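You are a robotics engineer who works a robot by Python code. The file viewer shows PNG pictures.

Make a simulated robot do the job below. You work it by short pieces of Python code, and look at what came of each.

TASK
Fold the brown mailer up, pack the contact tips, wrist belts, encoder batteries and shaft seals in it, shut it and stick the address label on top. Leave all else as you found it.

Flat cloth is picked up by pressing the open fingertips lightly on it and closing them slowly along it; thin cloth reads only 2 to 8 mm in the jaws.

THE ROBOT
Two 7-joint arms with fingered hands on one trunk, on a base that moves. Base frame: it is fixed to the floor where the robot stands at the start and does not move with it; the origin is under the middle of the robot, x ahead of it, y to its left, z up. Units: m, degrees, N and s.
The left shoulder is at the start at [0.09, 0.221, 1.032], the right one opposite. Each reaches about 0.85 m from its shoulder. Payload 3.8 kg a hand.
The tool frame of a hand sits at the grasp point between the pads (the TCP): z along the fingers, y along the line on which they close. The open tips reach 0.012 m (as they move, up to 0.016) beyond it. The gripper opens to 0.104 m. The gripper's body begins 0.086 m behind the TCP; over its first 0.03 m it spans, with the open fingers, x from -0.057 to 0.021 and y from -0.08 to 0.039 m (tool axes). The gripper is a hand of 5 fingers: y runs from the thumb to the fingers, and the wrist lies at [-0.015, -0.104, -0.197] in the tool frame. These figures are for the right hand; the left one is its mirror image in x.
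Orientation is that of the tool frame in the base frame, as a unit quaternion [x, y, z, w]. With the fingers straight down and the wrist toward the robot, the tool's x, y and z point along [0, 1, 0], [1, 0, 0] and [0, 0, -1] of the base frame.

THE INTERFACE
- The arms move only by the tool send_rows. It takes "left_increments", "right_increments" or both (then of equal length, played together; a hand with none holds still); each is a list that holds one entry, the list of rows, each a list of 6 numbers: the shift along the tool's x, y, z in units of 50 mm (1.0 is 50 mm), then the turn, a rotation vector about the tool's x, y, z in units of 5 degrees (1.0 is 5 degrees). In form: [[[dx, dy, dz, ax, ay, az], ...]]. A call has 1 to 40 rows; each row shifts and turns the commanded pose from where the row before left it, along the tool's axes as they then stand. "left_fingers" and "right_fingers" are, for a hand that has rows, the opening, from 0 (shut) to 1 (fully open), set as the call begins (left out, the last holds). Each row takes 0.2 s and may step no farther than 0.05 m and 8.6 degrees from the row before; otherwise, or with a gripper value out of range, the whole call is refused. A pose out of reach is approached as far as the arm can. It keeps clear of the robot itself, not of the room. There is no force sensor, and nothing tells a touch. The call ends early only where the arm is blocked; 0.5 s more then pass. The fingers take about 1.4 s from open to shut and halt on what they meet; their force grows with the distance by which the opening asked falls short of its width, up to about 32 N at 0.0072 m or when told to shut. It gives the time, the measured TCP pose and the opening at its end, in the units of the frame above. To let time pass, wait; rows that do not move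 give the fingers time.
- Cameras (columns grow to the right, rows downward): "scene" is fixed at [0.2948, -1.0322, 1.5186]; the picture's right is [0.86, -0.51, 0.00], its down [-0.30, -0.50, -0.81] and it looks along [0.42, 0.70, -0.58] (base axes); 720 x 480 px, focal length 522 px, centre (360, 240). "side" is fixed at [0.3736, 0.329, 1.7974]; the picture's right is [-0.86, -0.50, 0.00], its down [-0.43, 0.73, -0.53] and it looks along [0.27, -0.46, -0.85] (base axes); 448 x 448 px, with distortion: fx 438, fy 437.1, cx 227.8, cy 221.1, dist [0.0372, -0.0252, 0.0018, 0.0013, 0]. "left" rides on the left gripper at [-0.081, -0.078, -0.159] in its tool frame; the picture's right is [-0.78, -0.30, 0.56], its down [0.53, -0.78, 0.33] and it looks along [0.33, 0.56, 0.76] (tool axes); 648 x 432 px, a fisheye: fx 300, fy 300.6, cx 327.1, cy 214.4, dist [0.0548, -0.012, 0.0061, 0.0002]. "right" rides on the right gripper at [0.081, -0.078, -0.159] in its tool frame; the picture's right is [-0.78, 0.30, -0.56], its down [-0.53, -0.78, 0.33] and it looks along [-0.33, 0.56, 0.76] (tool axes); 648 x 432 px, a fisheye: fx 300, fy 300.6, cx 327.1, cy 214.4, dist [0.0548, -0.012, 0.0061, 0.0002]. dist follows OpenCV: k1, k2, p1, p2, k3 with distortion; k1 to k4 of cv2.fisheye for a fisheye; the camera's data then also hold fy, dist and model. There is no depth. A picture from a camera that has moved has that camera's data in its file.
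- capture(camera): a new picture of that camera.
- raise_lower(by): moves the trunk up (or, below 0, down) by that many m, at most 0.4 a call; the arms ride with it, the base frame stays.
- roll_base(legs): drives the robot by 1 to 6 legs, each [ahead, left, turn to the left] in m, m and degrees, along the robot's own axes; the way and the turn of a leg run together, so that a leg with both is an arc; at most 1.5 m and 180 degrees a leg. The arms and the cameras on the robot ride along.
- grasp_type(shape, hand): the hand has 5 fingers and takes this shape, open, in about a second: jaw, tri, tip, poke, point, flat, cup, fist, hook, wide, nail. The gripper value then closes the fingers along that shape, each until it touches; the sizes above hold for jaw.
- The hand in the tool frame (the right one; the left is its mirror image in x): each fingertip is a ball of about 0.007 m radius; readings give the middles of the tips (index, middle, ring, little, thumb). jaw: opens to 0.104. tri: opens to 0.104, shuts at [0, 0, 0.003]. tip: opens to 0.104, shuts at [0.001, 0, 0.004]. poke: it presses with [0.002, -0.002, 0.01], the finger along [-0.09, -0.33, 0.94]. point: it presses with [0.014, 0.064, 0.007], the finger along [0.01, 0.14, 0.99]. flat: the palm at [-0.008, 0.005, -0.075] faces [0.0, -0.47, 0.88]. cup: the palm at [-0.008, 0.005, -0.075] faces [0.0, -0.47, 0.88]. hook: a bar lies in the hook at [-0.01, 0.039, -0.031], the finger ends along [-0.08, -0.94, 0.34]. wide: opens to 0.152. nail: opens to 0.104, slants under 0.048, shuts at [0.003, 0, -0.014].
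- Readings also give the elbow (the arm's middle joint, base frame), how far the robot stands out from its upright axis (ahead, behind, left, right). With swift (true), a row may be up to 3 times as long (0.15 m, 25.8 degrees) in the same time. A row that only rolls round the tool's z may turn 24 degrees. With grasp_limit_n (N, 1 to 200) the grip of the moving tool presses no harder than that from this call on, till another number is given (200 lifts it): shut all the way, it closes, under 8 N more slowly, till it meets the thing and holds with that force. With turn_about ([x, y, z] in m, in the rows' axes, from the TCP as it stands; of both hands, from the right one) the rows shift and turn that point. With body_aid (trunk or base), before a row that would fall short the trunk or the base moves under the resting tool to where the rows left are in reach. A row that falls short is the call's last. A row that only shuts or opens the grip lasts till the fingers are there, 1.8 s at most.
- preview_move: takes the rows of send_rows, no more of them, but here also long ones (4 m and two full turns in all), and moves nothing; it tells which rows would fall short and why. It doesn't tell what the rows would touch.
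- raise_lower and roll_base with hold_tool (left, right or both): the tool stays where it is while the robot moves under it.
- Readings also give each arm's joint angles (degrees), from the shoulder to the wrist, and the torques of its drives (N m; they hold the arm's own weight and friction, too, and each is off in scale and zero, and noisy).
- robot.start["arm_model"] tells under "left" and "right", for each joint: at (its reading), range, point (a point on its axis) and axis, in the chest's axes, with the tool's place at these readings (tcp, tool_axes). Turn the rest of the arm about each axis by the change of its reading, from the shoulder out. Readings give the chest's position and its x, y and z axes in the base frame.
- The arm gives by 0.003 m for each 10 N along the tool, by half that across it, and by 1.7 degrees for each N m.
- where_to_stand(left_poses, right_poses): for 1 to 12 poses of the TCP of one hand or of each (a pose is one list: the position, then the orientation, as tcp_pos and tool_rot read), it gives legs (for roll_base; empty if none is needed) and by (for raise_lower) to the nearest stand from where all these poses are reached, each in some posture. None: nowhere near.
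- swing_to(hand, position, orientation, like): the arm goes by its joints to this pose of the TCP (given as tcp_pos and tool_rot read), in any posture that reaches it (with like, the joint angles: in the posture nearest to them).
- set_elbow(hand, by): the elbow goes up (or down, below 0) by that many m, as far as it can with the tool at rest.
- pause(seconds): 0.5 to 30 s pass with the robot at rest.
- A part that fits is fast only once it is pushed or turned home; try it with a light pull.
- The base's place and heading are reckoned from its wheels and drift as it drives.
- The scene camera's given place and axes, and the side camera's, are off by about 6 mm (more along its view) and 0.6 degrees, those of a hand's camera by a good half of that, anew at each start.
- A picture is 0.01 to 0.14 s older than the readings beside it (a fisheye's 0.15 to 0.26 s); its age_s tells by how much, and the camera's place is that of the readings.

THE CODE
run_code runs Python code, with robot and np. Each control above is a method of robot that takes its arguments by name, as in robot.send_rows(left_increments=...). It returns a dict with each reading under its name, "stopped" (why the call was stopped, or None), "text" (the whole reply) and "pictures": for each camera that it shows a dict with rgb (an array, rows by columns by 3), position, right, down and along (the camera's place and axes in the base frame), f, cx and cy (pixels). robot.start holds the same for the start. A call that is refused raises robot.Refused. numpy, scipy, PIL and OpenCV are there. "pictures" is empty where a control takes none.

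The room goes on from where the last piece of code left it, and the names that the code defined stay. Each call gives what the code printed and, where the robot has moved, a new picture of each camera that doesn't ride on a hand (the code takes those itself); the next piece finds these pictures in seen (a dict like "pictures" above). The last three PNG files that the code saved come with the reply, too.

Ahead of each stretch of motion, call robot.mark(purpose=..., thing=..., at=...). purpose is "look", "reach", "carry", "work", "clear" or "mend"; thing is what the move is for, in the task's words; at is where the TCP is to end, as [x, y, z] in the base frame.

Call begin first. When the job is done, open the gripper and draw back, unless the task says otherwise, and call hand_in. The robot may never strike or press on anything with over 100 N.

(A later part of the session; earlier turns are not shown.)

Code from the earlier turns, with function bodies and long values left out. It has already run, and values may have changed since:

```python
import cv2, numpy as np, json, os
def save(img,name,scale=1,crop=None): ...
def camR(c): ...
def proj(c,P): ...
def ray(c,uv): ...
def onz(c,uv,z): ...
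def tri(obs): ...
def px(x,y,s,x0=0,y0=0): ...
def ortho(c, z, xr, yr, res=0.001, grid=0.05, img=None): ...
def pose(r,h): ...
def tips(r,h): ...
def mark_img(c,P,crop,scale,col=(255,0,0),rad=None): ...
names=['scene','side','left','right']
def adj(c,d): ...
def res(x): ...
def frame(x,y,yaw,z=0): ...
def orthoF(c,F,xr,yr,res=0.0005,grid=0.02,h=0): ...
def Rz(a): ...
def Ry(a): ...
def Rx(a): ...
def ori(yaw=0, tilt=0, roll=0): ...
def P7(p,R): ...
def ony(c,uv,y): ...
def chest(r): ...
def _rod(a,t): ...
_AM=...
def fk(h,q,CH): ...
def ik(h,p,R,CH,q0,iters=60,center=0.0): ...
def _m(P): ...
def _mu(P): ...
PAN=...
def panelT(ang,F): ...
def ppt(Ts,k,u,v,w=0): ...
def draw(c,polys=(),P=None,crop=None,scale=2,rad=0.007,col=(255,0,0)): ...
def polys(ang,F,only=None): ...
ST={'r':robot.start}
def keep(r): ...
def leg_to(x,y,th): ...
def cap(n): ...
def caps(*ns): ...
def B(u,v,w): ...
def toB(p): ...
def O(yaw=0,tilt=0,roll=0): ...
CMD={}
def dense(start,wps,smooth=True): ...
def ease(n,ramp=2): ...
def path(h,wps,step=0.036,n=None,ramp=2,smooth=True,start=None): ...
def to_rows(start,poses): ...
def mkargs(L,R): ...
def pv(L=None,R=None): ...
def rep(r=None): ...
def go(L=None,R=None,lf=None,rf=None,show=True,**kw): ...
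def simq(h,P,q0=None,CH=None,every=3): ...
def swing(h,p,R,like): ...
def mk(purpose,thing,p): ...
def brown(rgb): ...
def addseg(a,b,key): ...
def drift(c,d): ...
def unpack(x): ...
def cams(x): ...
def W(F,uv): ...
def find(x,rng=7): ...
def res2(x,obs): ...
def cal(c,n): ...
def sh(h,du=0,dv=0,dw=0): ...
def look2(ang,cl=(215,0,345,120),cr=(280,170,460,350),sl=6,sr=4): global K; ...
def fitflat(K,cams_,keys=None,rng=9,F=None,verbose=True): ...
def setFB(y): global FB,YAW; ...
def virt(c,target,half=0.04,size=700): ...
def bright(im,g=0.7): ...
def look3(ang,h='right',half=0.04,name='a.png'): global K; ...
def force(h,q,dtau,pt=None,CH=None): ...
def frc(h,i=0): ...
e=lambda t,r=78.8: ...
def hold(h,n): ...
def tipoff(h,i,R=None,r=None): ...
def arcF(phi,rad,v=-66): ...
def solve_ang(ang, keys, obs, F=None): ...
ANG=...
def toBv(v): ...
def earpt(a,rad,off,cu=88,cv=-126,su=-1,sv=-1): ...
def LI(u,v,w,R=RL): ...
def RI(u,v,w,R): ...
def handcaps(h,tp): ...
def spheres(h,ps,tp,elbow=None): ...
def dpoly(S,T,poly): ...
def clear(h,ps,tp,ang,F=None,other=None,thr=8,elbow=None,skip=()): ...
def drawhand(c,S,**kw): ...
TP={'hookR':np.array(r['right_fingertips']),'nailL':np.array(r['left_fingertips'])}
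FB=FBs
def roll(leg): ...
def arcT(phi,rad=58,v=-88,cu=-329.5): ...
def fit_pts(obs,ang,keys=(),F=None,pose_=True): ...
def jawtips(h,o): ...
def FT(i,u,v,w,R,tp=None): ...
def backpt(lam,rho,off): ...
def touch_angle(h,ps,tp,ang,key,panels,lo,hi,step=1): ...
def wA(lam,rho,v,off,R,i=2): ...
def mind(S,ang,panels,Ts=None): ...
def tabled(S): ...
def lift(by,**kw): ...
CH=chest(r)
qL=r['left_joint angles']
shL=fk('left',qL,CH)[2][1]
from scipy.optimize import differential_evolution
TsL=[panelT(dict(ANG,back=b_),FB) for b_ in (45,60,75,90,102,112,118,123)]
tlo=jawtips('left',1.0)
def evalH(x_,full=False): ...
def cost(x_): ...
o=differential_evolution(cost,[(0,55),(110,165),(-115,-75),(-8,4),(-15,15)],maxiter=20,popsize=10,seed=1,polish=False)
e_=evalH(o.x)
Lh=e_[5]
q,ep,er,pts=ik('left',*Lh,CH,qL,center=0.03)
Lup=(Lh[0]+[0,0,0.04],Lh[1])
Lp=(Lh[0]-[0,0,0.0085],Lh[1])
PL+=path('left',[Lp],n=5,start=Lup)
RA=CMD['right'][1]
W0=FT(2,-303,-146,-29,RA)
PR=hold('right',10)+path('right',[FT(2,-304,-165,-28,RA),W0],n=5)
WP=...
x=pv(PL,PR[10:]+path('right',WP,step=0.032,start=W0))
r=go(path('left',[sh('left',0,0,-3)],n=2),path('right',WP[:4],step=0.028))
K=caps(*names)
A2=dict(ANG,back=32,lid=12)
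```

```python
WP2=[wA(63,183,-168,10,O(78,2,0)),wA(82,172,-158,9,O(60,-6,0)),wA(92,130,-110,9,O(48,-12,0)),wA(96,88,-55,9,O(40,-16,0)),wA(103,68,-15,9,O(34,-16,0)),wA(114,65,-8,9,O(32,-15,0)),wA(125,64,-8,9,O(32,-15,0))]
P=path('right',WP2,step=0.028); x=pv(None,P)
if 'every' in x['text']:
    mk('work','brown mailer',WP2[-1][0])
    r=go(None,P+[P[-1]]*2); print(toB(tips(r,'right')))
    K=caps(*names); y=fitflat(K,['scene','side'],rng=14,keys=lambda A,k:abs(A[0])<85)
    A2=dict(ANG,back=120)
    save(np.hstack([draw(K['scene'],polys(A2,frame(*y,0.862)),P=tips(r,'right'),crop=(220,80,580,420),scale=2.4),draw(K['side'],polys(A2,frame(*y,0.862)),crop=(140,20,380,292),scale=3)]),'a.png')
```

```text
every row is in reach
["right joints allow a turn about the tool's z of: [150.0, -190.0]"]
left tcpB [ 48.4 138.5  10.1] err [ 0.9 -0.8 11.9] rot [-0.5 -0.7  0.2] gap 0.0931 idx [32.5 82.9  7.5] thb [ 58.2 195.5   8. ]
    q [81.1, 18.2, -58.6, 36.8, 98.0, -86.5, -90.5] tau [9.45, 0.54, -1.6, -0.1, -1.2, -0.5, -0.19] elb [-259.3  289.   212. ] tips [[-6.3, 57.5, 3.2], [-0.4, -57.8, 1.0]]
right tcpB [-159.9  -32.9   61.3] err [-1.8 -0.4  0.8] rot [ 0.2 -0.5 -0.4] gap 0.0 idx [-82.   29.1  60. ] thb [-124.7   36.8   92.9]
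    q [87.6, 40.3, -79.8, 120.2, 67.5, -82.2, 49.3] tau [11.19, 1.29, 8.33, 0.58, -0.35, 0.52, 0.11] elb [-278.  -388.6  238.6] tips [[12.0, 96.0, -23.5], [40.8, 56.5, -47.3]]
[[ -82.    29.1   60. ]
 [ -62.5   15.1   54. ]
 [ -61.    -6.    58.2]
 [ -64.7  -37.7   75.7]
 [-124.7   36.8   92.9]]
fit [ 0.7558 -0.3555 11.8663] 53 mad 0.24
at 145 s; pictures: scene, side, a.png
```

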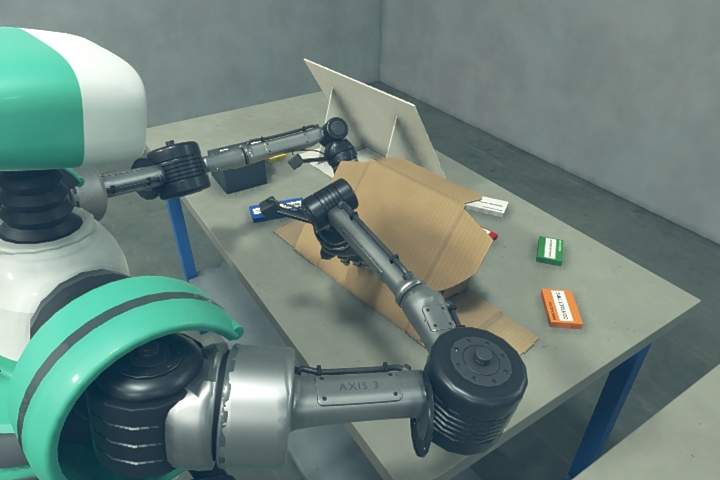

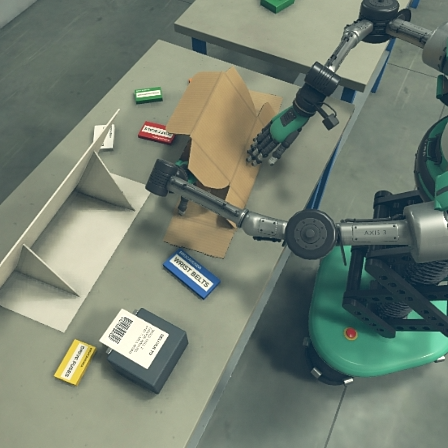

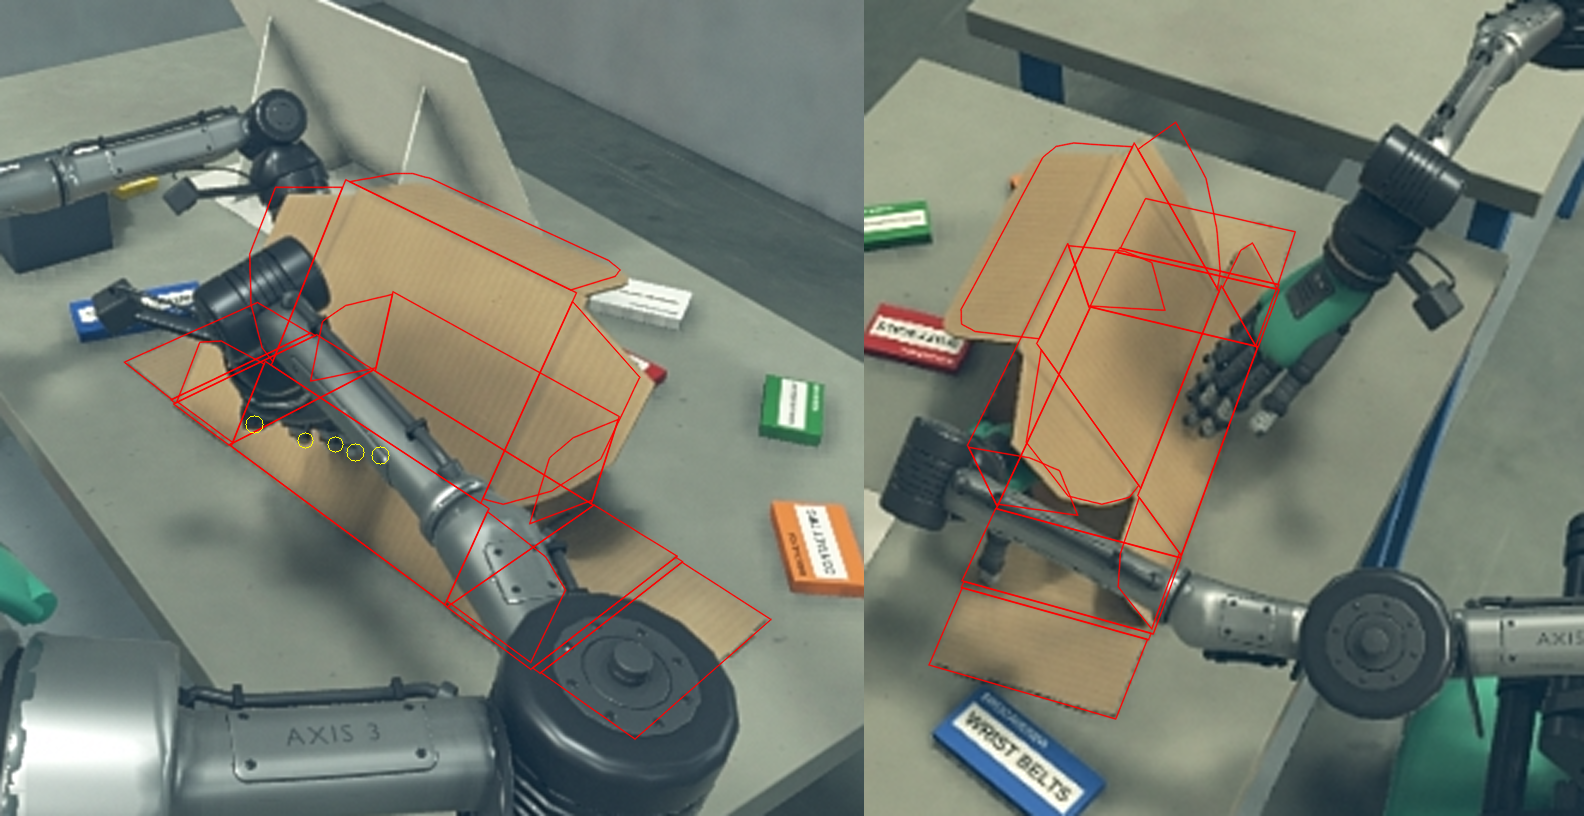

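```python
rep()
```

```text
left tcpB [ 48.4 138.5  10.1] err [ 0.9 -0.8 11.9] rot [-0.5 -0.7  0.2] gap 0.0931 idx [32.5 82.9  7.5] thb [ 58.2 195.5   8. ]
    q [81.1, 18.2, -58.6, 36.8, 98.0, -86.5, -90.5] tau [9.45, 0.54, -1.6, -0.1, -1.2, -0.5, -0.19] elb [-259.3  289.   212. ] tips [[-6.3, 57.5, 3.2], [-0.4, -57.8, 1.0]]
right tcpB [-159.9  -32.9   61.3] err [-1.8 -0.4  0.8] rot [ 0.2 -0.5 -0.4] gap 0.0 idx [-82.   29.1  60. ] thb [-124.7   36.8   92.9]
    q [87.6, 40.3, -79.8, 120.2, 67.5, -82.2, 49.3] tau [11.19, 1.29, 8.33, 0.58, -0.35, 0.52, 0.11] elb [-278.  -388.6  238.6] tips [[12.0, 96.0, -23.5], [40.8, 56.5, -47.3]]
at 145 s; pictures: none, as the robot has not moved
```

```python
K=caps('scene','side','left','right')
a=dict(ANG,back=123)
save(draw(K['scene'],polys(a,FB),crop=(150,60,600,420),scale=2),'a.png')
save(draw(K['side'],polys(a,FB),scale=2),'b.png')
save(np.vstack([draw(K['left'],polys(a,FB),scale=1),draw(K['right'],polys(a,FB),scale=1)]),'c.png',1.5)
```

```text
at 148 s; pictures: a.png, b.png, c.png
```

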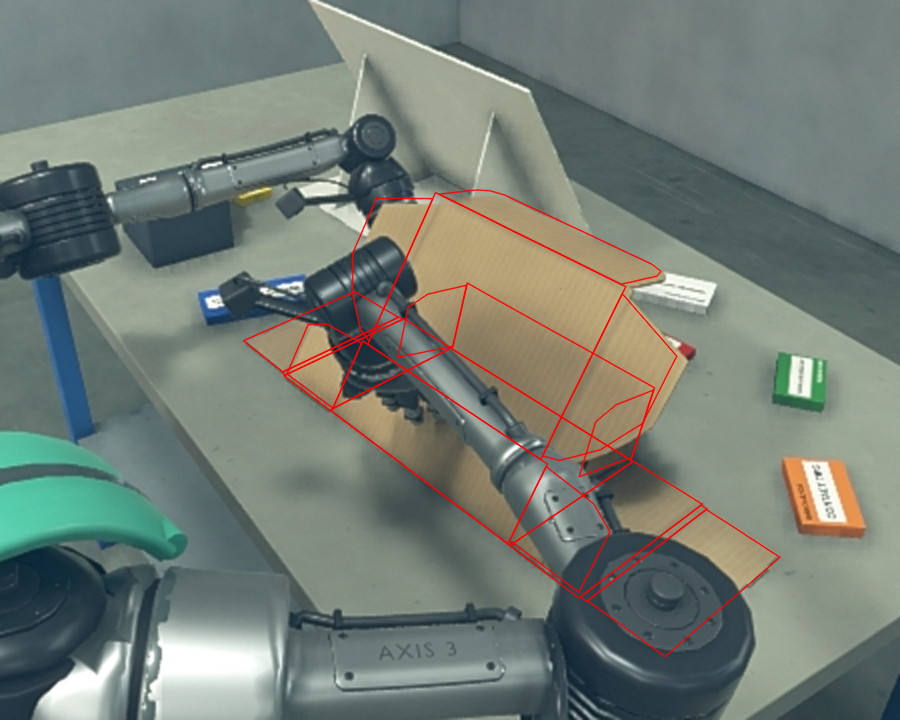

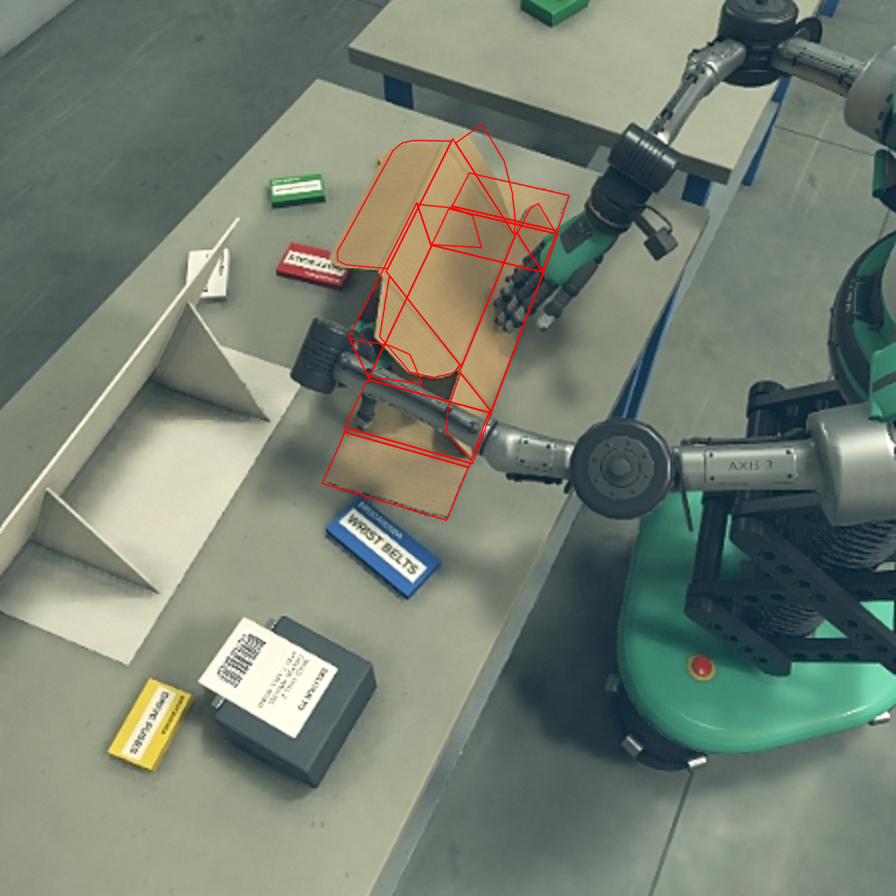

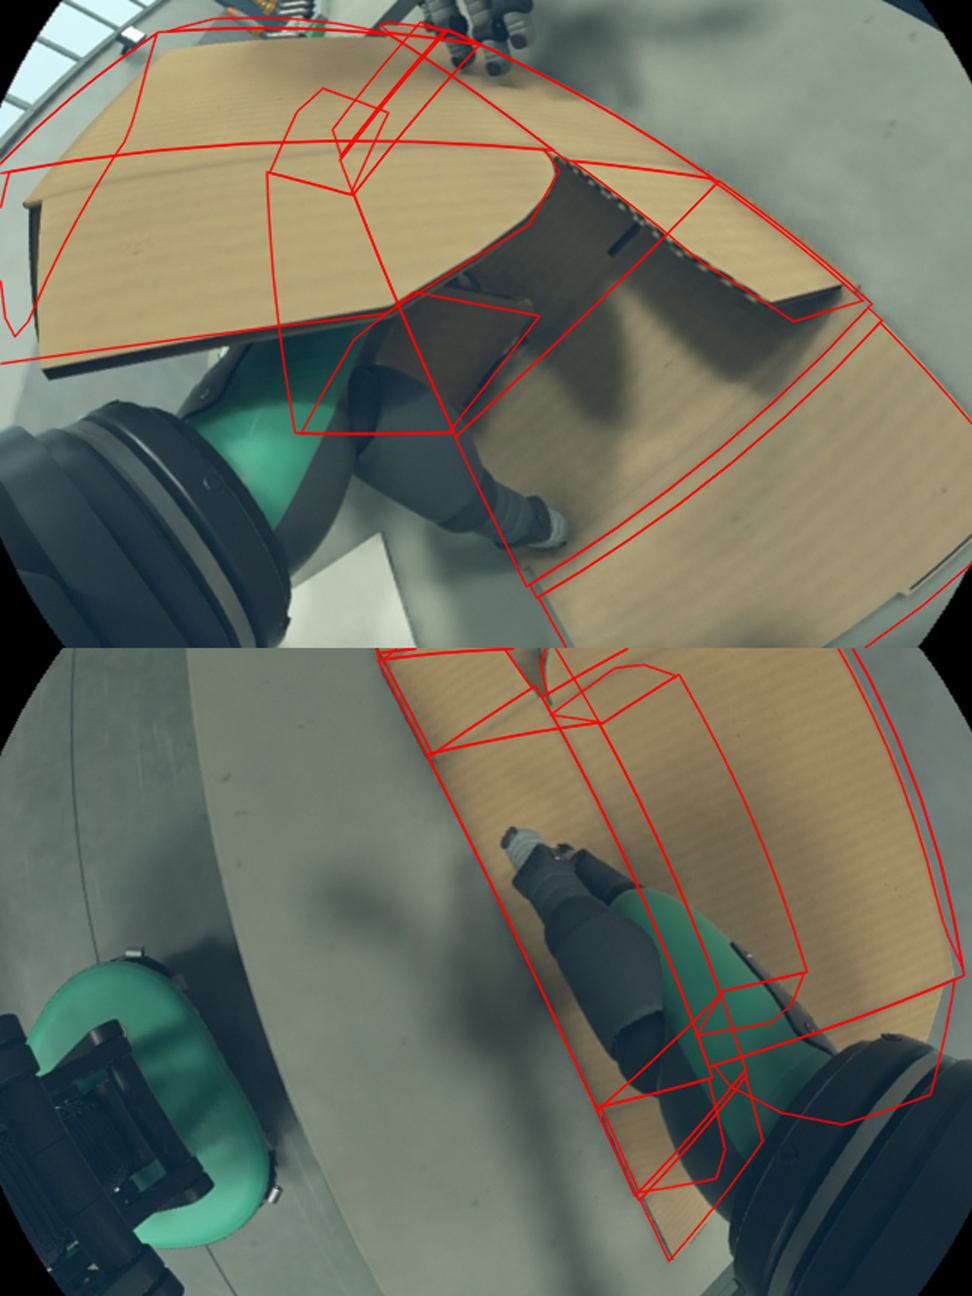

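```python
ANG['back']=86
tpF=TP['flatR']
def earpose(h,tp,key,a,rad,w,R,i=1,ang=None,gap=0):
    # hand pose whose tip i is at radius rad / height w and which just touches ear key at angle a
    ang=dict(ANG if ang is None else ang); ang[key]=a; T=panelT(ang,FB)[key]
    s=1 if key[2]=='L' else -1; su=1 if key[1]=='F' else -1
    n=T[:3,2]; p=(T@np.array([su*(84.5+w)/1000,s*(126+rad)/1000,-0.06,1]))[:3]-R@tp[i]
    for it in range(12):
        S,Nn=spheres(h,(p,R),tp); d=dpoly(S,T,PAN[key][3]); 
        p=p+n*(d.min()-gap)/1000
        if abs(d.min()-gap)<0.05: break
    return (p,R),Nn[d.argmin()]
CH=chest(ST['r']); q=ST['r']['right_joint angles']
EP={}
for a,psi,rad in [(0,40,45),(20,48,47),(40,60,50),(60,70,54),(80,80,58),(100,88,62),(115,92,64),(127,95,66)]:
    ps,nm=earpose('right',tpF,'eBR',a,rad,30,O(psi,-10))
    q,ep,er,pts=ik('right',*ps,CH,q,center=0.03)
    EP[a]=ps
    print(a,nm,toB(ps[0]+ps[1]@tpF[1]),np.round(q),'%.1f %.1f'%(ep*1000,er),clear('right',ps,tpF,dict(ANG,eBR=a,wR=10),thr=20,elbow=pts[3]))
```

```text
0 rngD [-105.3 -171.    28.6] [ 78.  87. -78. 135.  78. -58.  12.] 0.0 0.0 eBR:midD9,rngP18,rngD0,litD10
20 rngD [ -83.4 -174.8   30.2] [ 78.  84. -76. 126.  86. -59.  -5.] 0.0 0.0 eBR:midD4,rngD0,litD16
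40 rngD [ -62.3 -170.8   31.6] [ 78.  77. -75. 114.  95. -63. -25.] 0.0 0.0 eBR:idxD17,midP19,midD1,rngD0
60 midD [ -44.7 -161.2   32.9] [ 79.  69. -73. 103. 100. -69. -39.] 0.0 0.0 eBR:idxD13,midP19,midD0,rngD4
80 midD [ -31.3 -145.4   33.8] [ 80.  61. -72.  92. 102. -74. -51.] 0.0 0.0 eBR:idxD10,midD0,rngD8
100 midD [ -24.  -124.6   34.3] [ 81.  53. -72.  83. 103. -79. -59.] 0.0 0.0 eFR:rngD6,litD19 eBR:idxP20,idxD5,midD0,rngD13
115 midD [ -24.7 -107.6   34.3] [ 82.  49. -72.  80. 102. -81. -62.] 0.0 0.0 eFR:rngP17,rngD7,litP15,litD-1 eBR:idxP15,idxD0,midP19,midD0,rngD17
127 idxD [-26.4 -96.4  34.1] [ 82.  47. -72.  78. 102. -82. -65.] 0.0 0.0 back:thb17 eFR:rngP14,rngD13,litP3,litD-8 eBR:idxP13,idxD0,midD3,thb15 wR:thb17
at 148 s; pictures: none, as the robot has not moved
```

```python
import itertools
def score(h,ps,tp,ang,skip,elbow=None):
    S,Nn=spheres(h,ps,tp,elbow); Ts=panelT(ang,FB); best=(99,'','')
    for k in PAN:
        if k in skip: continue
        d=dpoly(S,Ts[k],PAN[k][3])
        if d.min()<best[0]: best=(round(float(d.min()),1),k,Nn[d.argmin()])
    return best
res=[]
for psi,tl,rl,rad,w in itertools.product([75,85,95,105,115],[-35,-25,-15],[-20,0,20],[45,55,65],[35,50]):
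    out=[]
    for a in (105,127):
        ps,nm=earpose('right',tpF,'eBR',a,rad-(4 if a==105 else 0),w,O(psi-(5 if a==105 else 0),tl,rl))
        out.append(score('right',ps,tpF,dict(ANG,eBR=a,wR=10,back=88),('eBR',)))
    res.append((min(out),psi,tl,rl,rad,w,nm))
res.sort(key=lambda t:-t[0][0])
for r_ in res[:25]: print(r_)
```

```text
((13.7, 'wR', np.str_('palm')), 115, -15, -20, 45, 35, np.str_('midD'))
((11.3, 'wR', np.str_('palm')), 115, -15, -20, 55, 50, np.str_('midD'))
((8.9, 'eFR', np.str_('litD')), 115, -15, -20, 55, 35, np.str_('midD'))
((8.7, 'eFR', np.str_('litD')), 115, -15, 0, 45, 50, np.str_('midD'))
((8.0, 'wR', np.str_('palm')), 115, -25, -20, 65, 50, np.str_('midD'))
((7.9, 'eFR', np.str_('litD')), 115, -15, -20, 65, 50, np.str_('midD'))
((6.7, 'eFR', np.str_('litD')), 105, -15, -20, 65, 35, np.str_('idxD'))
((5.7, 'wR', np.str_('idxP')), 115, -15, -20, 45, 50, np.str_('midD'))
((5.6, 'wR', np.str_('palm')), 105, -15, -20, 65, 50, np.str_('idxD'))
((5.6, 'eFR', np.str_('litD')), 105, -15, 0, 45, 35, np.str_('midD'))
((5.4, 'eFR', np.str_('litD')), 95, -15, 0, 45, 35, np.str_('idxD'))
((5.3, 'wR', np.str_('palm')), 105, -15, -20, 55, 35, np.str_('idxD'))
((5.3, 'eFR', np.str_('litD')), 115, -25, 0, 45, 35, np.str_('midD'))
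((5.0, 'wR', np.str_('palm')), 105, -15, -20, 45, 35, np.str_('idxD'))
((4.5, 'eFR', np.str_('litD')), 115, -15, 0, 45, 35, np.str_('midD'))
((4.3, 'eFR', np.str_('litD')), 75, -15, 20, 65, 35, np.str_('idxD'))
((4.2, 'wR', np.str_('thb')), 105, -15, 0, 45, 50, np.str_('midD'))
((3.2, 'wR', np.str_('palm')), 115, -25, -20, 55, 35, np.str_('midD'))
((3.1, 'wR', np.str_('thb')), 105, -25, 0, 45, 35, np.str_('idxD'))
((3.0, 'eFR', np.str_('litD')), 75, -35, 20, 55, 50, np.str_('idxD'))
((2.9, 'eFR', np.str_('litD')), 95, -35, 20, 55, 50, np.str_('idxD'))
((2.8, 'wR', np.str_('palm')), 85, -15, 0, 55, 35, np.str_('idxD'))
((2.7, 'wR', np.str_('thb')), 105, -15, 0, 55, 50, np.str_('midD'))
((2.3, 'wR', np.str_('thb')), 75, -15, 20, 65, 50, np.str_('idxD'))
((2.3, 'wR', np.str_('palm')), 95, -15, -20, 45, 35, np.str_('idxD'))
at 148 s; pictures: none, as the robot has not moved
```

```python
print(_AM['right']['rng'].T, _AM['left']['rng'].T)
q=ST['r']['right_joint angles']; EP={}
for a,psi,tl,rl,rad,w in [(0,40,-10,0,42,32),(20,50,-10,-2,43,32),(40,65,-10,-6,44,33),(60,80,-10,-10,45,34),(80,94,-10,-14,45,35),(100,105,-10,-18,45,35),(112,110,-10,-20,46,35),(123,113,-10,-20,47,35)]:
    ps,nm=earpose('right',tpF,'eBR',a,rad,w,O(psi,tl,rl))
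    q,ep,er,pts=ik('right',*ps,CH,q,center=0.03)
    EP[a]=ps
    print(a,nm,toB(ps[0]+ps[1]@tpF[1]),np.round(q),'%.1f %.1f'%(ep*1000,er),clear('right',ps,tpF,dict(ANG,eBR=a,wR=10),thr=22,elbow=pts[3]))
```

```text
[[ -66.  -23. -147.    2. -164. -115. -172.]
 [ 170.  147.  147.  144.  164.  115.  172.]] [[ -66.  -23. -147.    2. -164. -115. -172.]
 [ 170.  147.  147.  144.  164.  115.  172.]]
0 rngD [-105.4 -168.    30.6] [ 78.  87. -78. 135.  78. -59.  12.] 0.0 0.0 eBR:midD9,rngP19,rngD0,litD8
20 rngD [ -85.6 -171.4   32. ] [ 78.  84. -76. 127.  85. -59.  -6.] 0.0 0.0 eBR:midP22,midD5,rngP21,rngD0,litD12
40 rngD [ -67.9 -167.5   34.2] [ 78.  78. -75. 117.  92. -61. -28.] 0.0 0.0 eBR:idxD21,midP22,midD3,rngD0,litD14
60 rngD [ -52.9 -157.    36.3] [ 78.  71. -73. 107.  97. -64. -49.] 0.0 0.0 eBR:idxD17,midP21,midD0,rngD0,litD15
80 midD [ -44.4 -143.2   37.9] [ 78.  65. -71.  97. 100. -67. -68.] 0.0 0.0 eBR:idxD15,midD0,rngD3,litD19
100 midD [ -41.1 -127.5   38.1] [ 78.  59. -70.  91. 102. -69. -81.] 0.0 0.0 eFR:litD18 eBR:idxD12,midD0,rngD6
112 midD [ -40.8 -117.6   38.1] [ 77.  57. -69.  89. 103. -70. -87.] 0.0 0.0 back:idxD22 eFR:litD11 eBR:idxD9,midP21,midD0,rngD9
123 midD [ -42.5 -108.4   38. ] [ 77.  54. -68.  87. 103. -72. -89.] 0.0 0.0 back:idxD20 eFR:litD12 eBR:idxP19,idxD6,midP19,midD0,rngD12 wR:idxP21
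at 148 s; pictures: none, as the robot has not moved
```

```python
st=(EP[0][0]+FB[:3,:3]@np.array([-0.018,0,0]),EP[0][1])
wps=[wA(100,58,-10,9,O(33,-14)),FT(2,-112,-40,50,O(35,-12)),FT(2,-122,-120,36,O(38,-10)),st]
P=path('right',wps,step=0.026)
print(len(P))
for ps in P[3:]: print(toB(ps[0]+ps[1]@tpF[2]),clear('right',ps,tpF,dict(ANG,back=82),thr=12))
r=pv(R=P)
if 'every' in r['text']:
    mk('reach','right back ear of the mailer',st[0]); go(R=P)
    K=caps('scene','side','left','right')
    save(draw(K['scene'],polys(ANG,FB),crop=(150,60,600,420),scale=2),'a.png')
    save(draw(K['side'],polys(ANG,FB),crop=(100,30,340,290),scale=4),'b.png')
    save(np.vstack([draw(K['left'],polys(ANG,FB),scale=1),draw(K['right'],polys(ANG,FB),scale=1)]),'c.png',1.5)
```

```text
12
[-111.4  -38.1   50.4] back:rngD10,litD10 lid:litD12
[-115.7  -58.3   45.5] 
[-118.6  -80.    40.4] 
[-120.7 -102.3   36.8] 
[-122.2 -124.3   35.9] 
[-121.5 -146.5   35.6] 
[-118.7 -168.9   35.4] 
[-116.  -183.9   35.3] 
[-114.5 -191.4   35.3] 
every row is in reach
["right joints allow a turn about the tool's z of: [10.0, -200.0]"]
left tcpB [ 48.8 138.5  10. ] err [ 1.3 -0.8 11.8] rot [-0.6 -0.6  0.1] gap 0.0913 idx [32.7 82.9  7.5] thb [ 58.7 195.4   7.8]
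    q [81.0, 17.6, -58.8, 35.6, 97.9, -86.4, -91.2] tau [8.88, 0.45, -1.95, -0.19, -1.11, -0.45, -0.19] elb [-255.2  286.9  217.3] tips [[-6.3, 57.5, 3.2], [-0.4, -57.8, 1.0]]
right tcpB [-214.6 -230.5   28.4] err [-1.7 -0.6 -1.1] rot [-0.3  0.2 -0.4] gap 0.0 idx [-146.2 -158.4   34.3] thb [-191.3 -158.2   64.7]
    q [77.2, 90.1, -78.3, 139.4, 76.6, -58.0, 14.1] tau [5.87, 3.62, 7.68, 1.67, 0.04, 0.73, 0.11] elb [-483.1 -521.9  281.2] tips [[12.0, 96.0, -23.5], [40.8, 56.5, -47.3]]
at 154 s; pictures: scene, side, a.png, b.png, c.png
```

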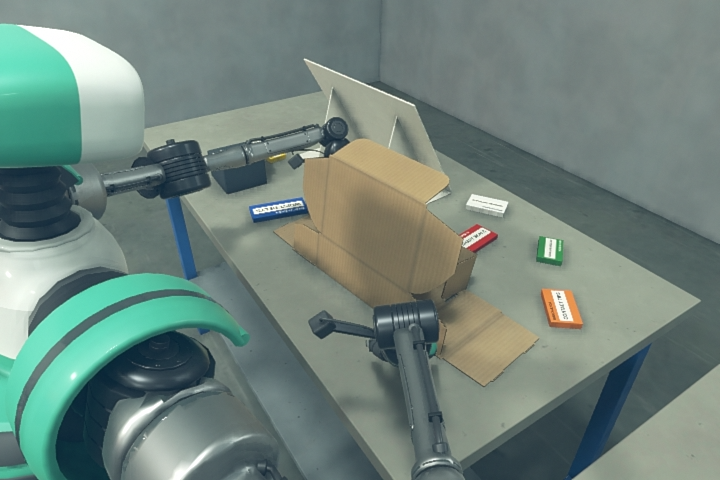

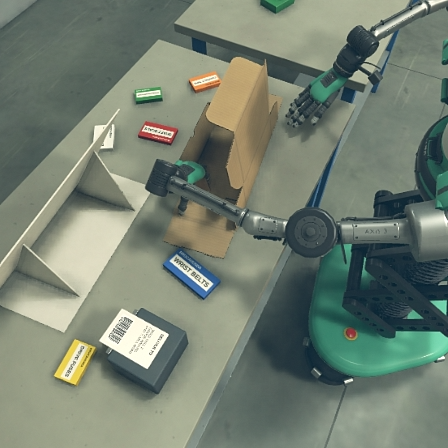

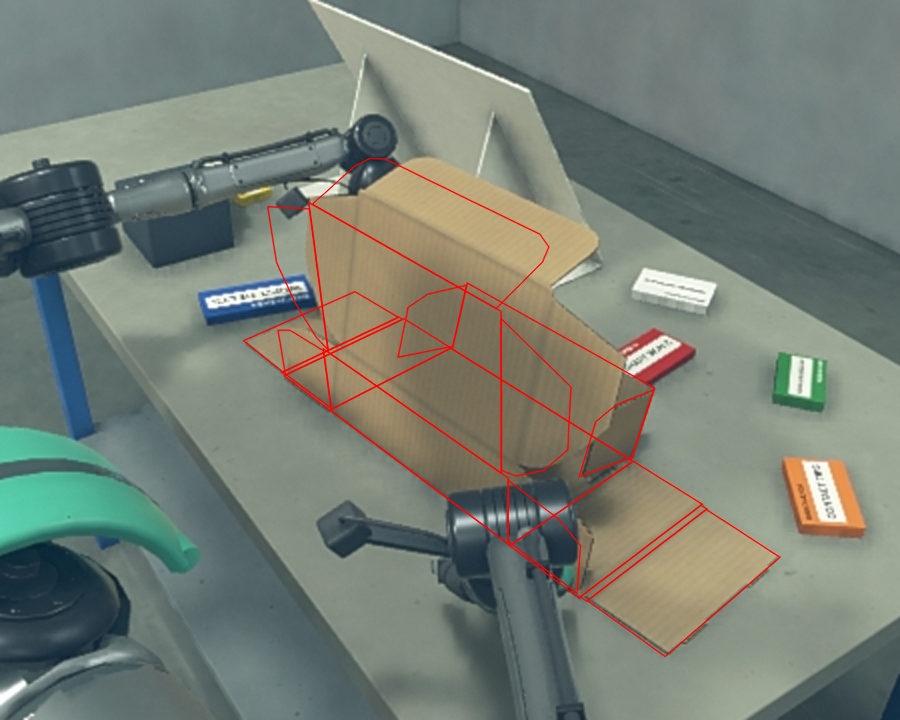

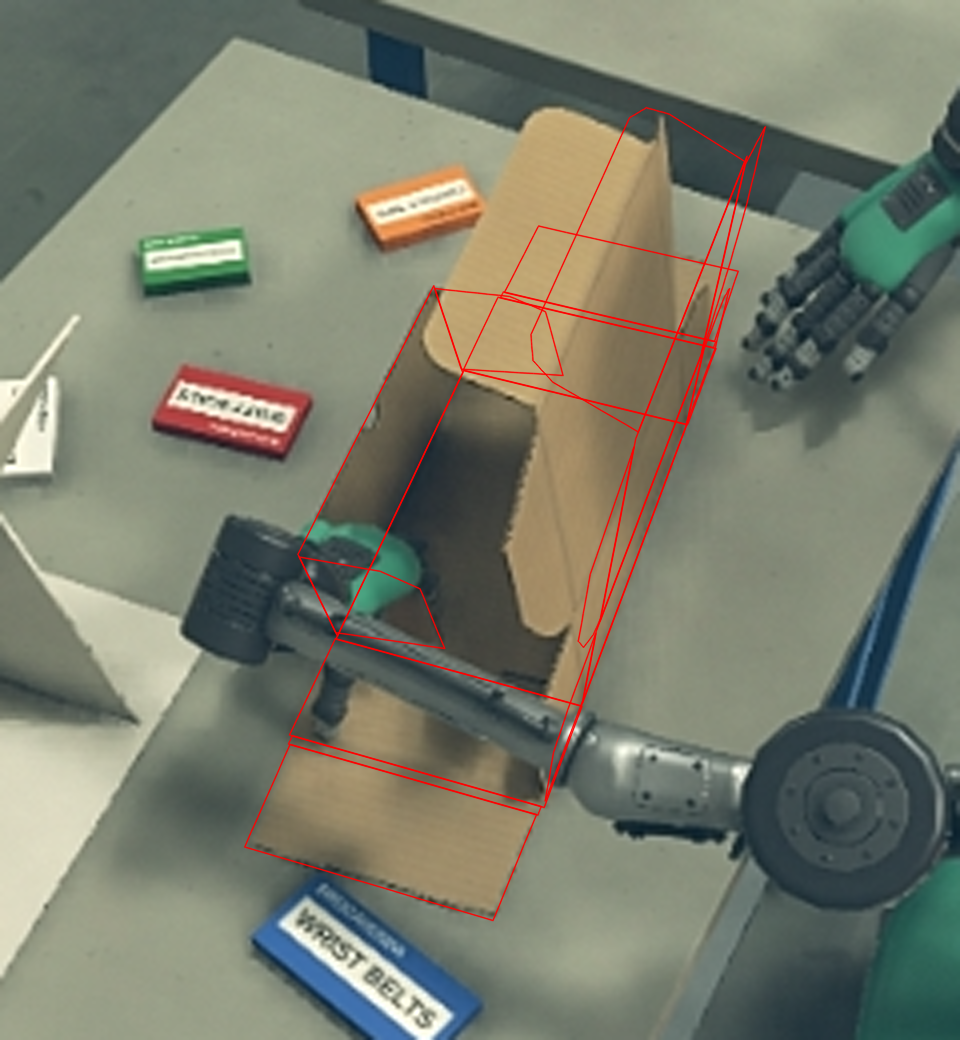

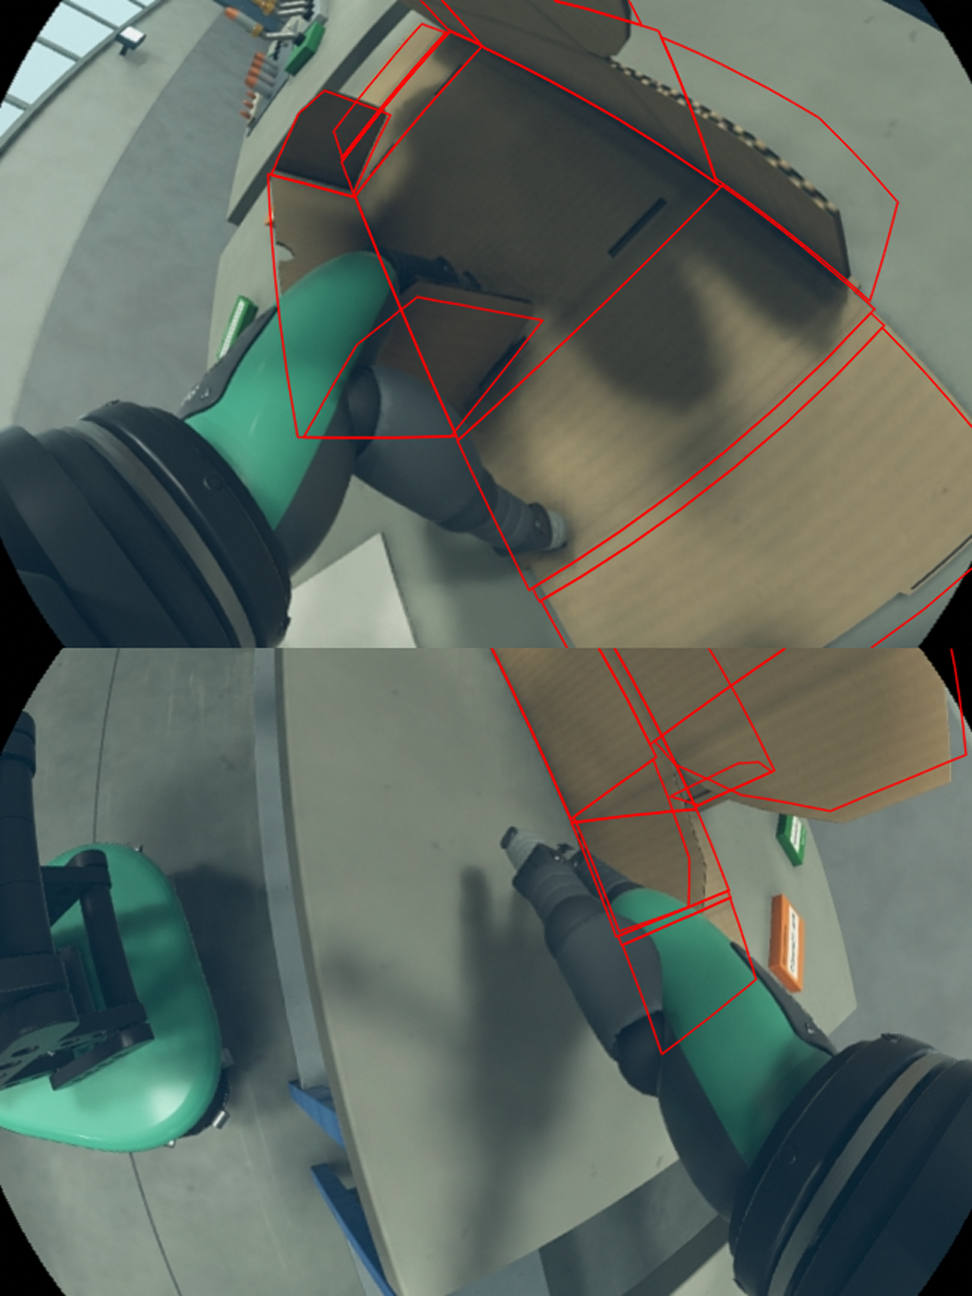

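```python
obs=[(K['side'],'lid',-329.5,118,px(537,407,4,100,30)),(K['side'],'lid',-329.5,-118,px(655,143,4,100,30)),
     (K['scene'],'lid',-329.5,-118,px(552,291,2,150,60)),(K['scene'],'lid',-329.5,118,px(358,196,2,150,60)),
     (K['scene'],'wR',-298,-188,px(622,368,2,150,60)),(K['side'],'wR',-298,-188,px(660,115,4,100,30)),(K['right'],'wR',-298,-188,px(950,782-648,1.5,0,0)),
     (K['left'],'eBL',-146,206,px(838,212,1.5,0,0)),(K['left'],'back',-164.5,126,px(612,62,1.5,0,0))]
setFB([0.7558,-0.3555,11.87])
s=solve_ang(dict(ANG,back=100),['back','lid','wR'],obs)
a=dict(ANG,**s)
save(draw(K['scene'],polys(a,FB),crop=(250,110,570,400),scale=3),'a.png')
save(draw(K['side'],polys(a,FB),crop=(100,30,340,290),scale=4),'b.png')
save(np.vstack([draw(K['left'],polys(a,FB),scale=1),draw(K['right'],polys(a,FB),scale=1)]),'c.png',1.5)
```

```text
{'back': np.float64(97.7), 'lid': np.float64(2.1), 'wR': np.float64(8.6)} [-0.6  1.9 -0.5 -1.4  1.4 -1.7  0.7 -4.7  1.5 -4.5  2.8 -1.   2.2 -8.5 15.8 14.1  5.1  2.1]
at 154 s; pictures: a.png, b.png, c.png
```

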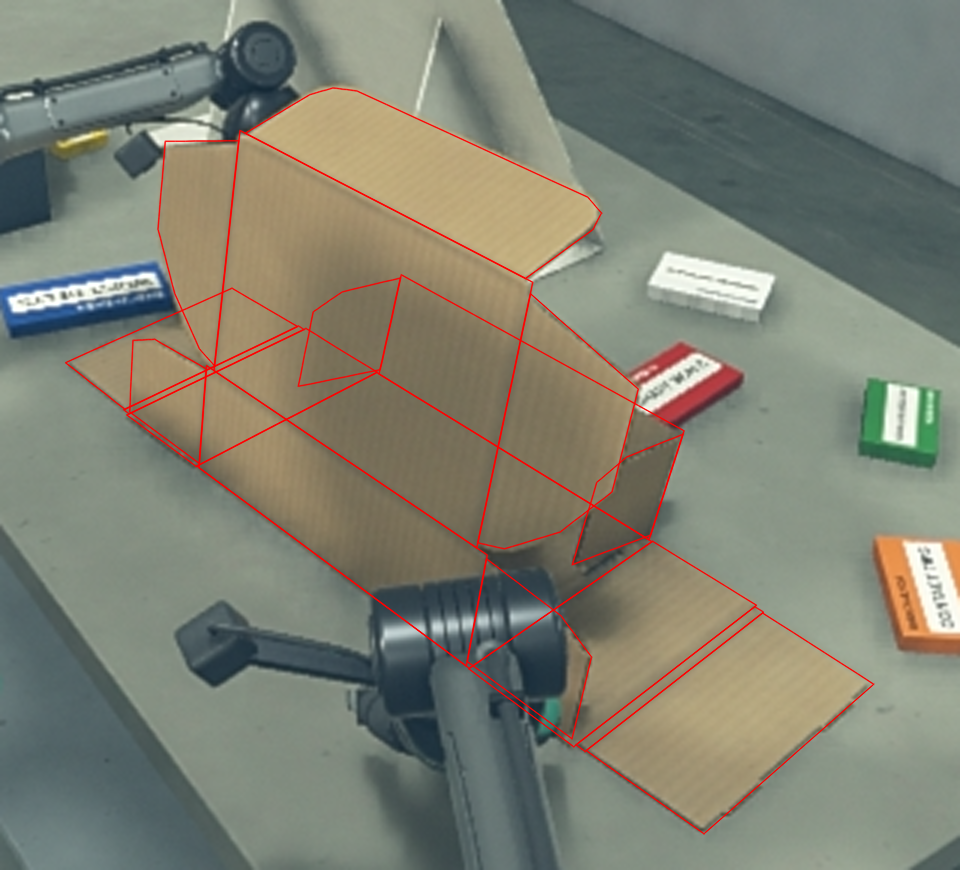

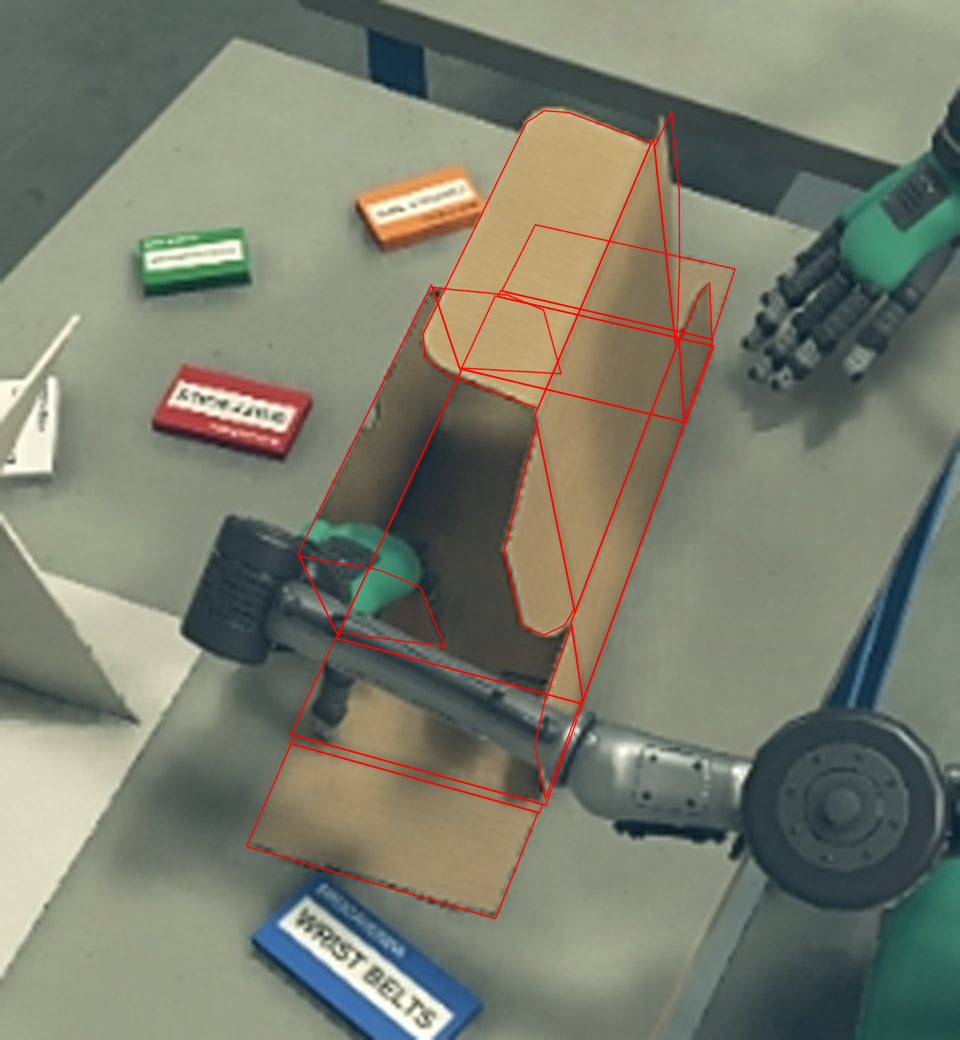

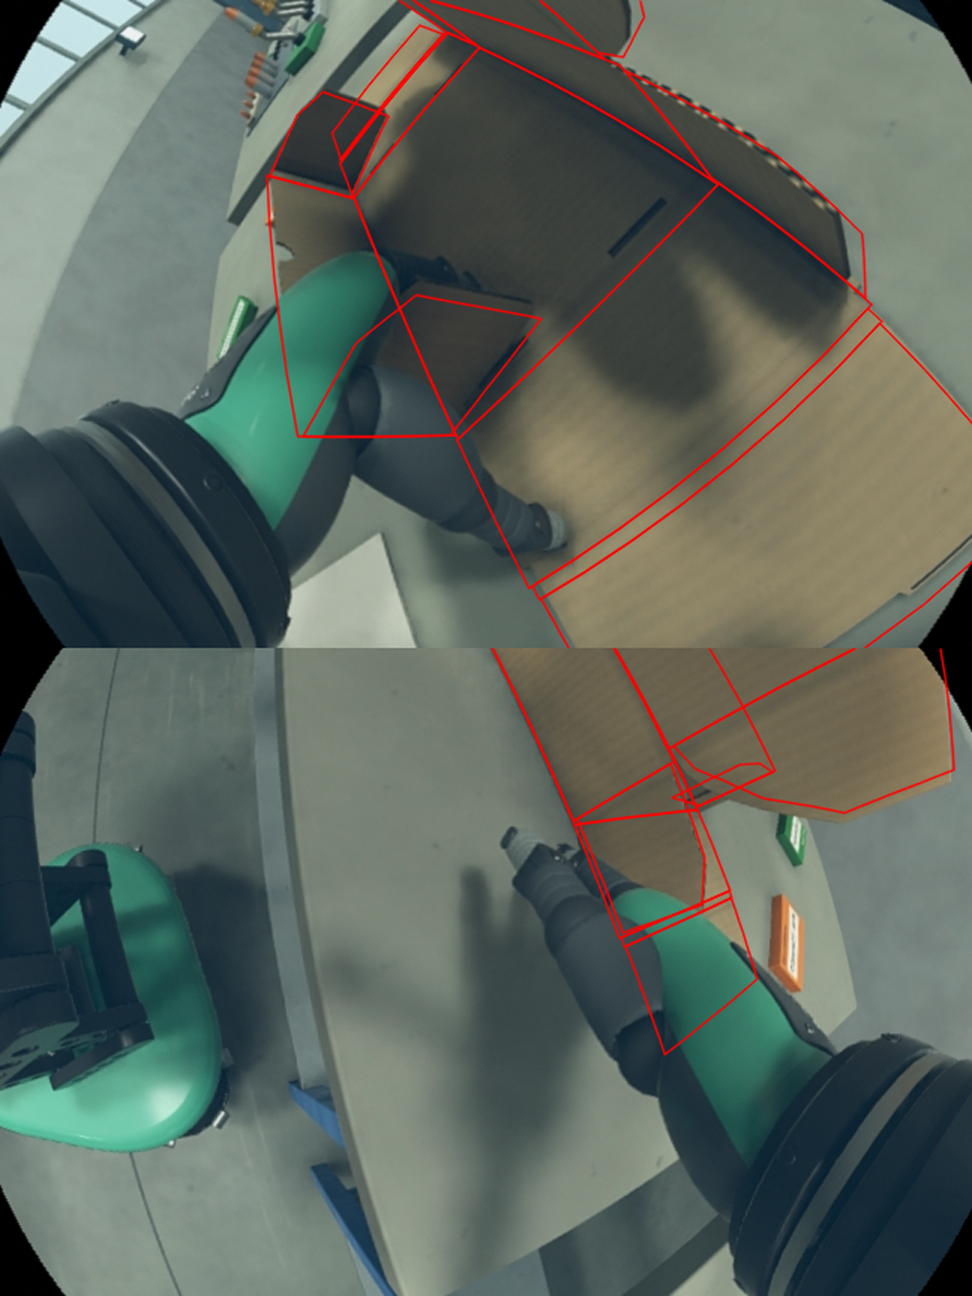

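```python
ANG.update(back=98,lid=1,wR=13)
def lam_of(a): return min(98,90+np.degrees(np.arctan2(3.5,80*max(1e-3,np.sin(np.radians(a))))))
q=ST['r']['right_joint angles']; EP={}
for a,psi,tl,rl,rad,w in [(0,40,-10,0,45,20),(20,50,-10,-2,46,19),(40,65,-10,-6,47,19),(60,80,-9,-10,47,20),(80,94,-8,-14,46,22),(100,105,-8,-18,45,25),(112,110,-8,-20,45,27),(124,112,-8,-20,46,28)]:
    an=dict(ANG,back=lam_of(a))
    ps,nm=earpose('right',tpF,'eBR',a,rad,w,O(psi,tl,rl),ang=an)
    q,ep,er,pts=ik('right',*ps,CH,q,center=0.03)
    EP[a]=ps
    print(a,round(an['back']),nm,toB(ps[0]+ps[1]@tpF[1]),np.round(q),'%.1f %.1f'%(ep*1000,er),clear('right',ps,tpF,dict(an,eBR=a),thr=16,elbow=pts[3]))
P=path('right',list(EP.values()),step=0.02); print(len(P)); pv(R=P)
```

```text
0 98 rngD [ -99.2 -171.    22.3] [ 76.  86. -77. 133.  78. -58.  10.] 0.0 0.0 eBR:midD8,rngD0,litD12
20 97 rngD [ -79.  -173.8   18.4] [ 76.  82. -76. 124.  84. -58.  -8.] 0.0 0.0 eBR:midD4,rngD0,litD15 sR:midD11
40 94 rngD [ -61.8 -169.3   17.5] [ 76.  77. -75. 114.  91. -60. -31.] 0.0 0.0 eBR:midD2,rngD0,litD16 sR:idxD13,midD10 table:midD11
60 93 midD [ -47.6 -157.7   18.2] [ 76.  70. -73. 104.  97. -62. -53.] 0.0 0.0 eBR:midD0,rngD0 sR:idxD12,midD11
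80 93 midD [ -39.9 -143.3   20. ] [ 75.  63. -71.  94. 102. -65. -72.] 0.0 0.0 eBR:idxD15,midD0,rngD3 sR:idxD12,midD13
100 93 midD [ -37.5 -127.5   22.9] [ 75.  57. -69.  87. 104. -69. -86.] 0.0 0.0 base:midD15 eFR:litD14 eBR:idxD12,midD0,rngD6 sR:idxD13,midD15
112 93 midD [ -38.  -118.    24.8] [ 75.  55. -67.  85. 104. -70. -91.] 0.0 0.0 base:idxD15 eFR:litD5 eBR:idxD9,midD0,rngD9 sR:idxD15
124 93 midD [ -39.6 -108.2   25.7] [ 75.  53. -67.  84. 104. -71. -92.] 0.0 0.0 base:idxD15 eFR:litD6 eBR:idxD5,midD0,rngD12 sR:idxD15
24
every row is in reach
at 156 s; pictures: scene, side
```

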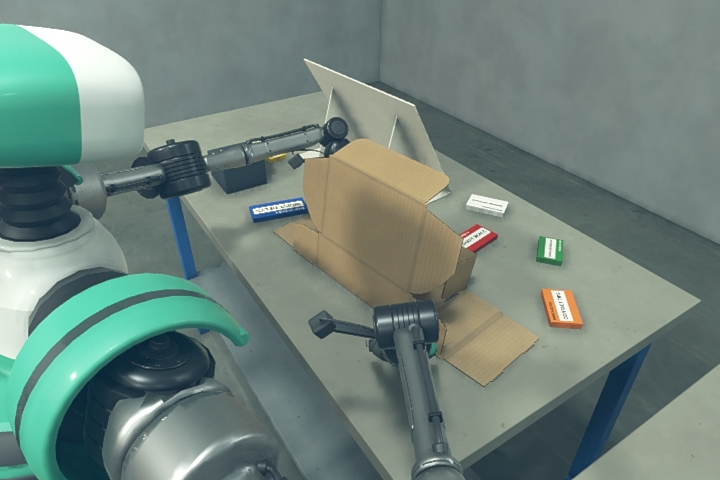

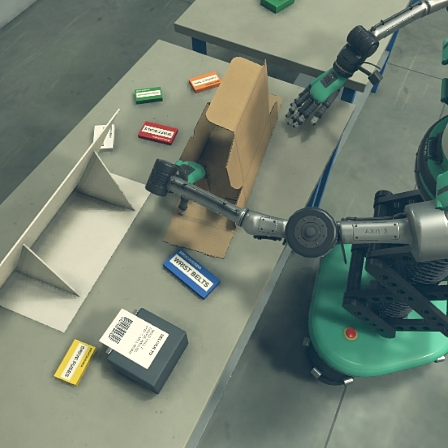

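```python
P=path('right',[EP[0],EP[20],EP[40],EP[60]],step=0.02); print(len(P))
mk('work','right back ear of the mailer',EP[60][0]); go(R=P)
K=caps('scene','side','left','right')
a=dict(ANG,back=93,eBR=60)
save(draw(K['scene'],polys(a,FB),crop=(250,110,570,400),scale=3),'a.png')
save(np.vstack([draw(K['left'],polys(a,FB),scale=1),draw(K['right'],polys(a,FB),scale=1)]),'c.png',1.5)
```

```text
15
["right joints allow a turn about the tool's z of: [190.0, -140.0]"]
left tcpB [ 48.6 141.   11.3] err [ 1.2  0.8 13.1] rot [-0.9 -0.6  0.8] gap 0.0918 idx [32.8 85.3  9.1] thb [ 58.3 197.2   8.6]
    q [80.9, 18.2, -58.5, 36.5, 98.0, -86.2, -90.5] tau [9.17, 0.23, -2.26, 0.54, -1.3, -0.76, -0.29] elb [-256.2  291.4  212.9] tips [[-6.3, 57.5, 3.2], [-0.2, -57.1, 1.2]]
right tcpB [ -76.1 -264.2   12.7] err [-0.4 -1.5 -0.8] rot [-0.1  0.2 -0.3] gap 0.0 idx [ -71.5 -164.9   18.5] thb [-110.6 -193.6   43. ]
    q [80.9, 71.0, -79.4, 103.9, 98.5, -60.2, -52.6] tau [10.86, 3.22, 9.58, 1.96, 0.58, 0.83, 0.12] elb [-391.5 -488.   251.1] tips [[12.0, 96.0, -23.5], [40.8, 56.5, -47.3]]
at 161 s; pictures: scene, side, a.png, c.png
```

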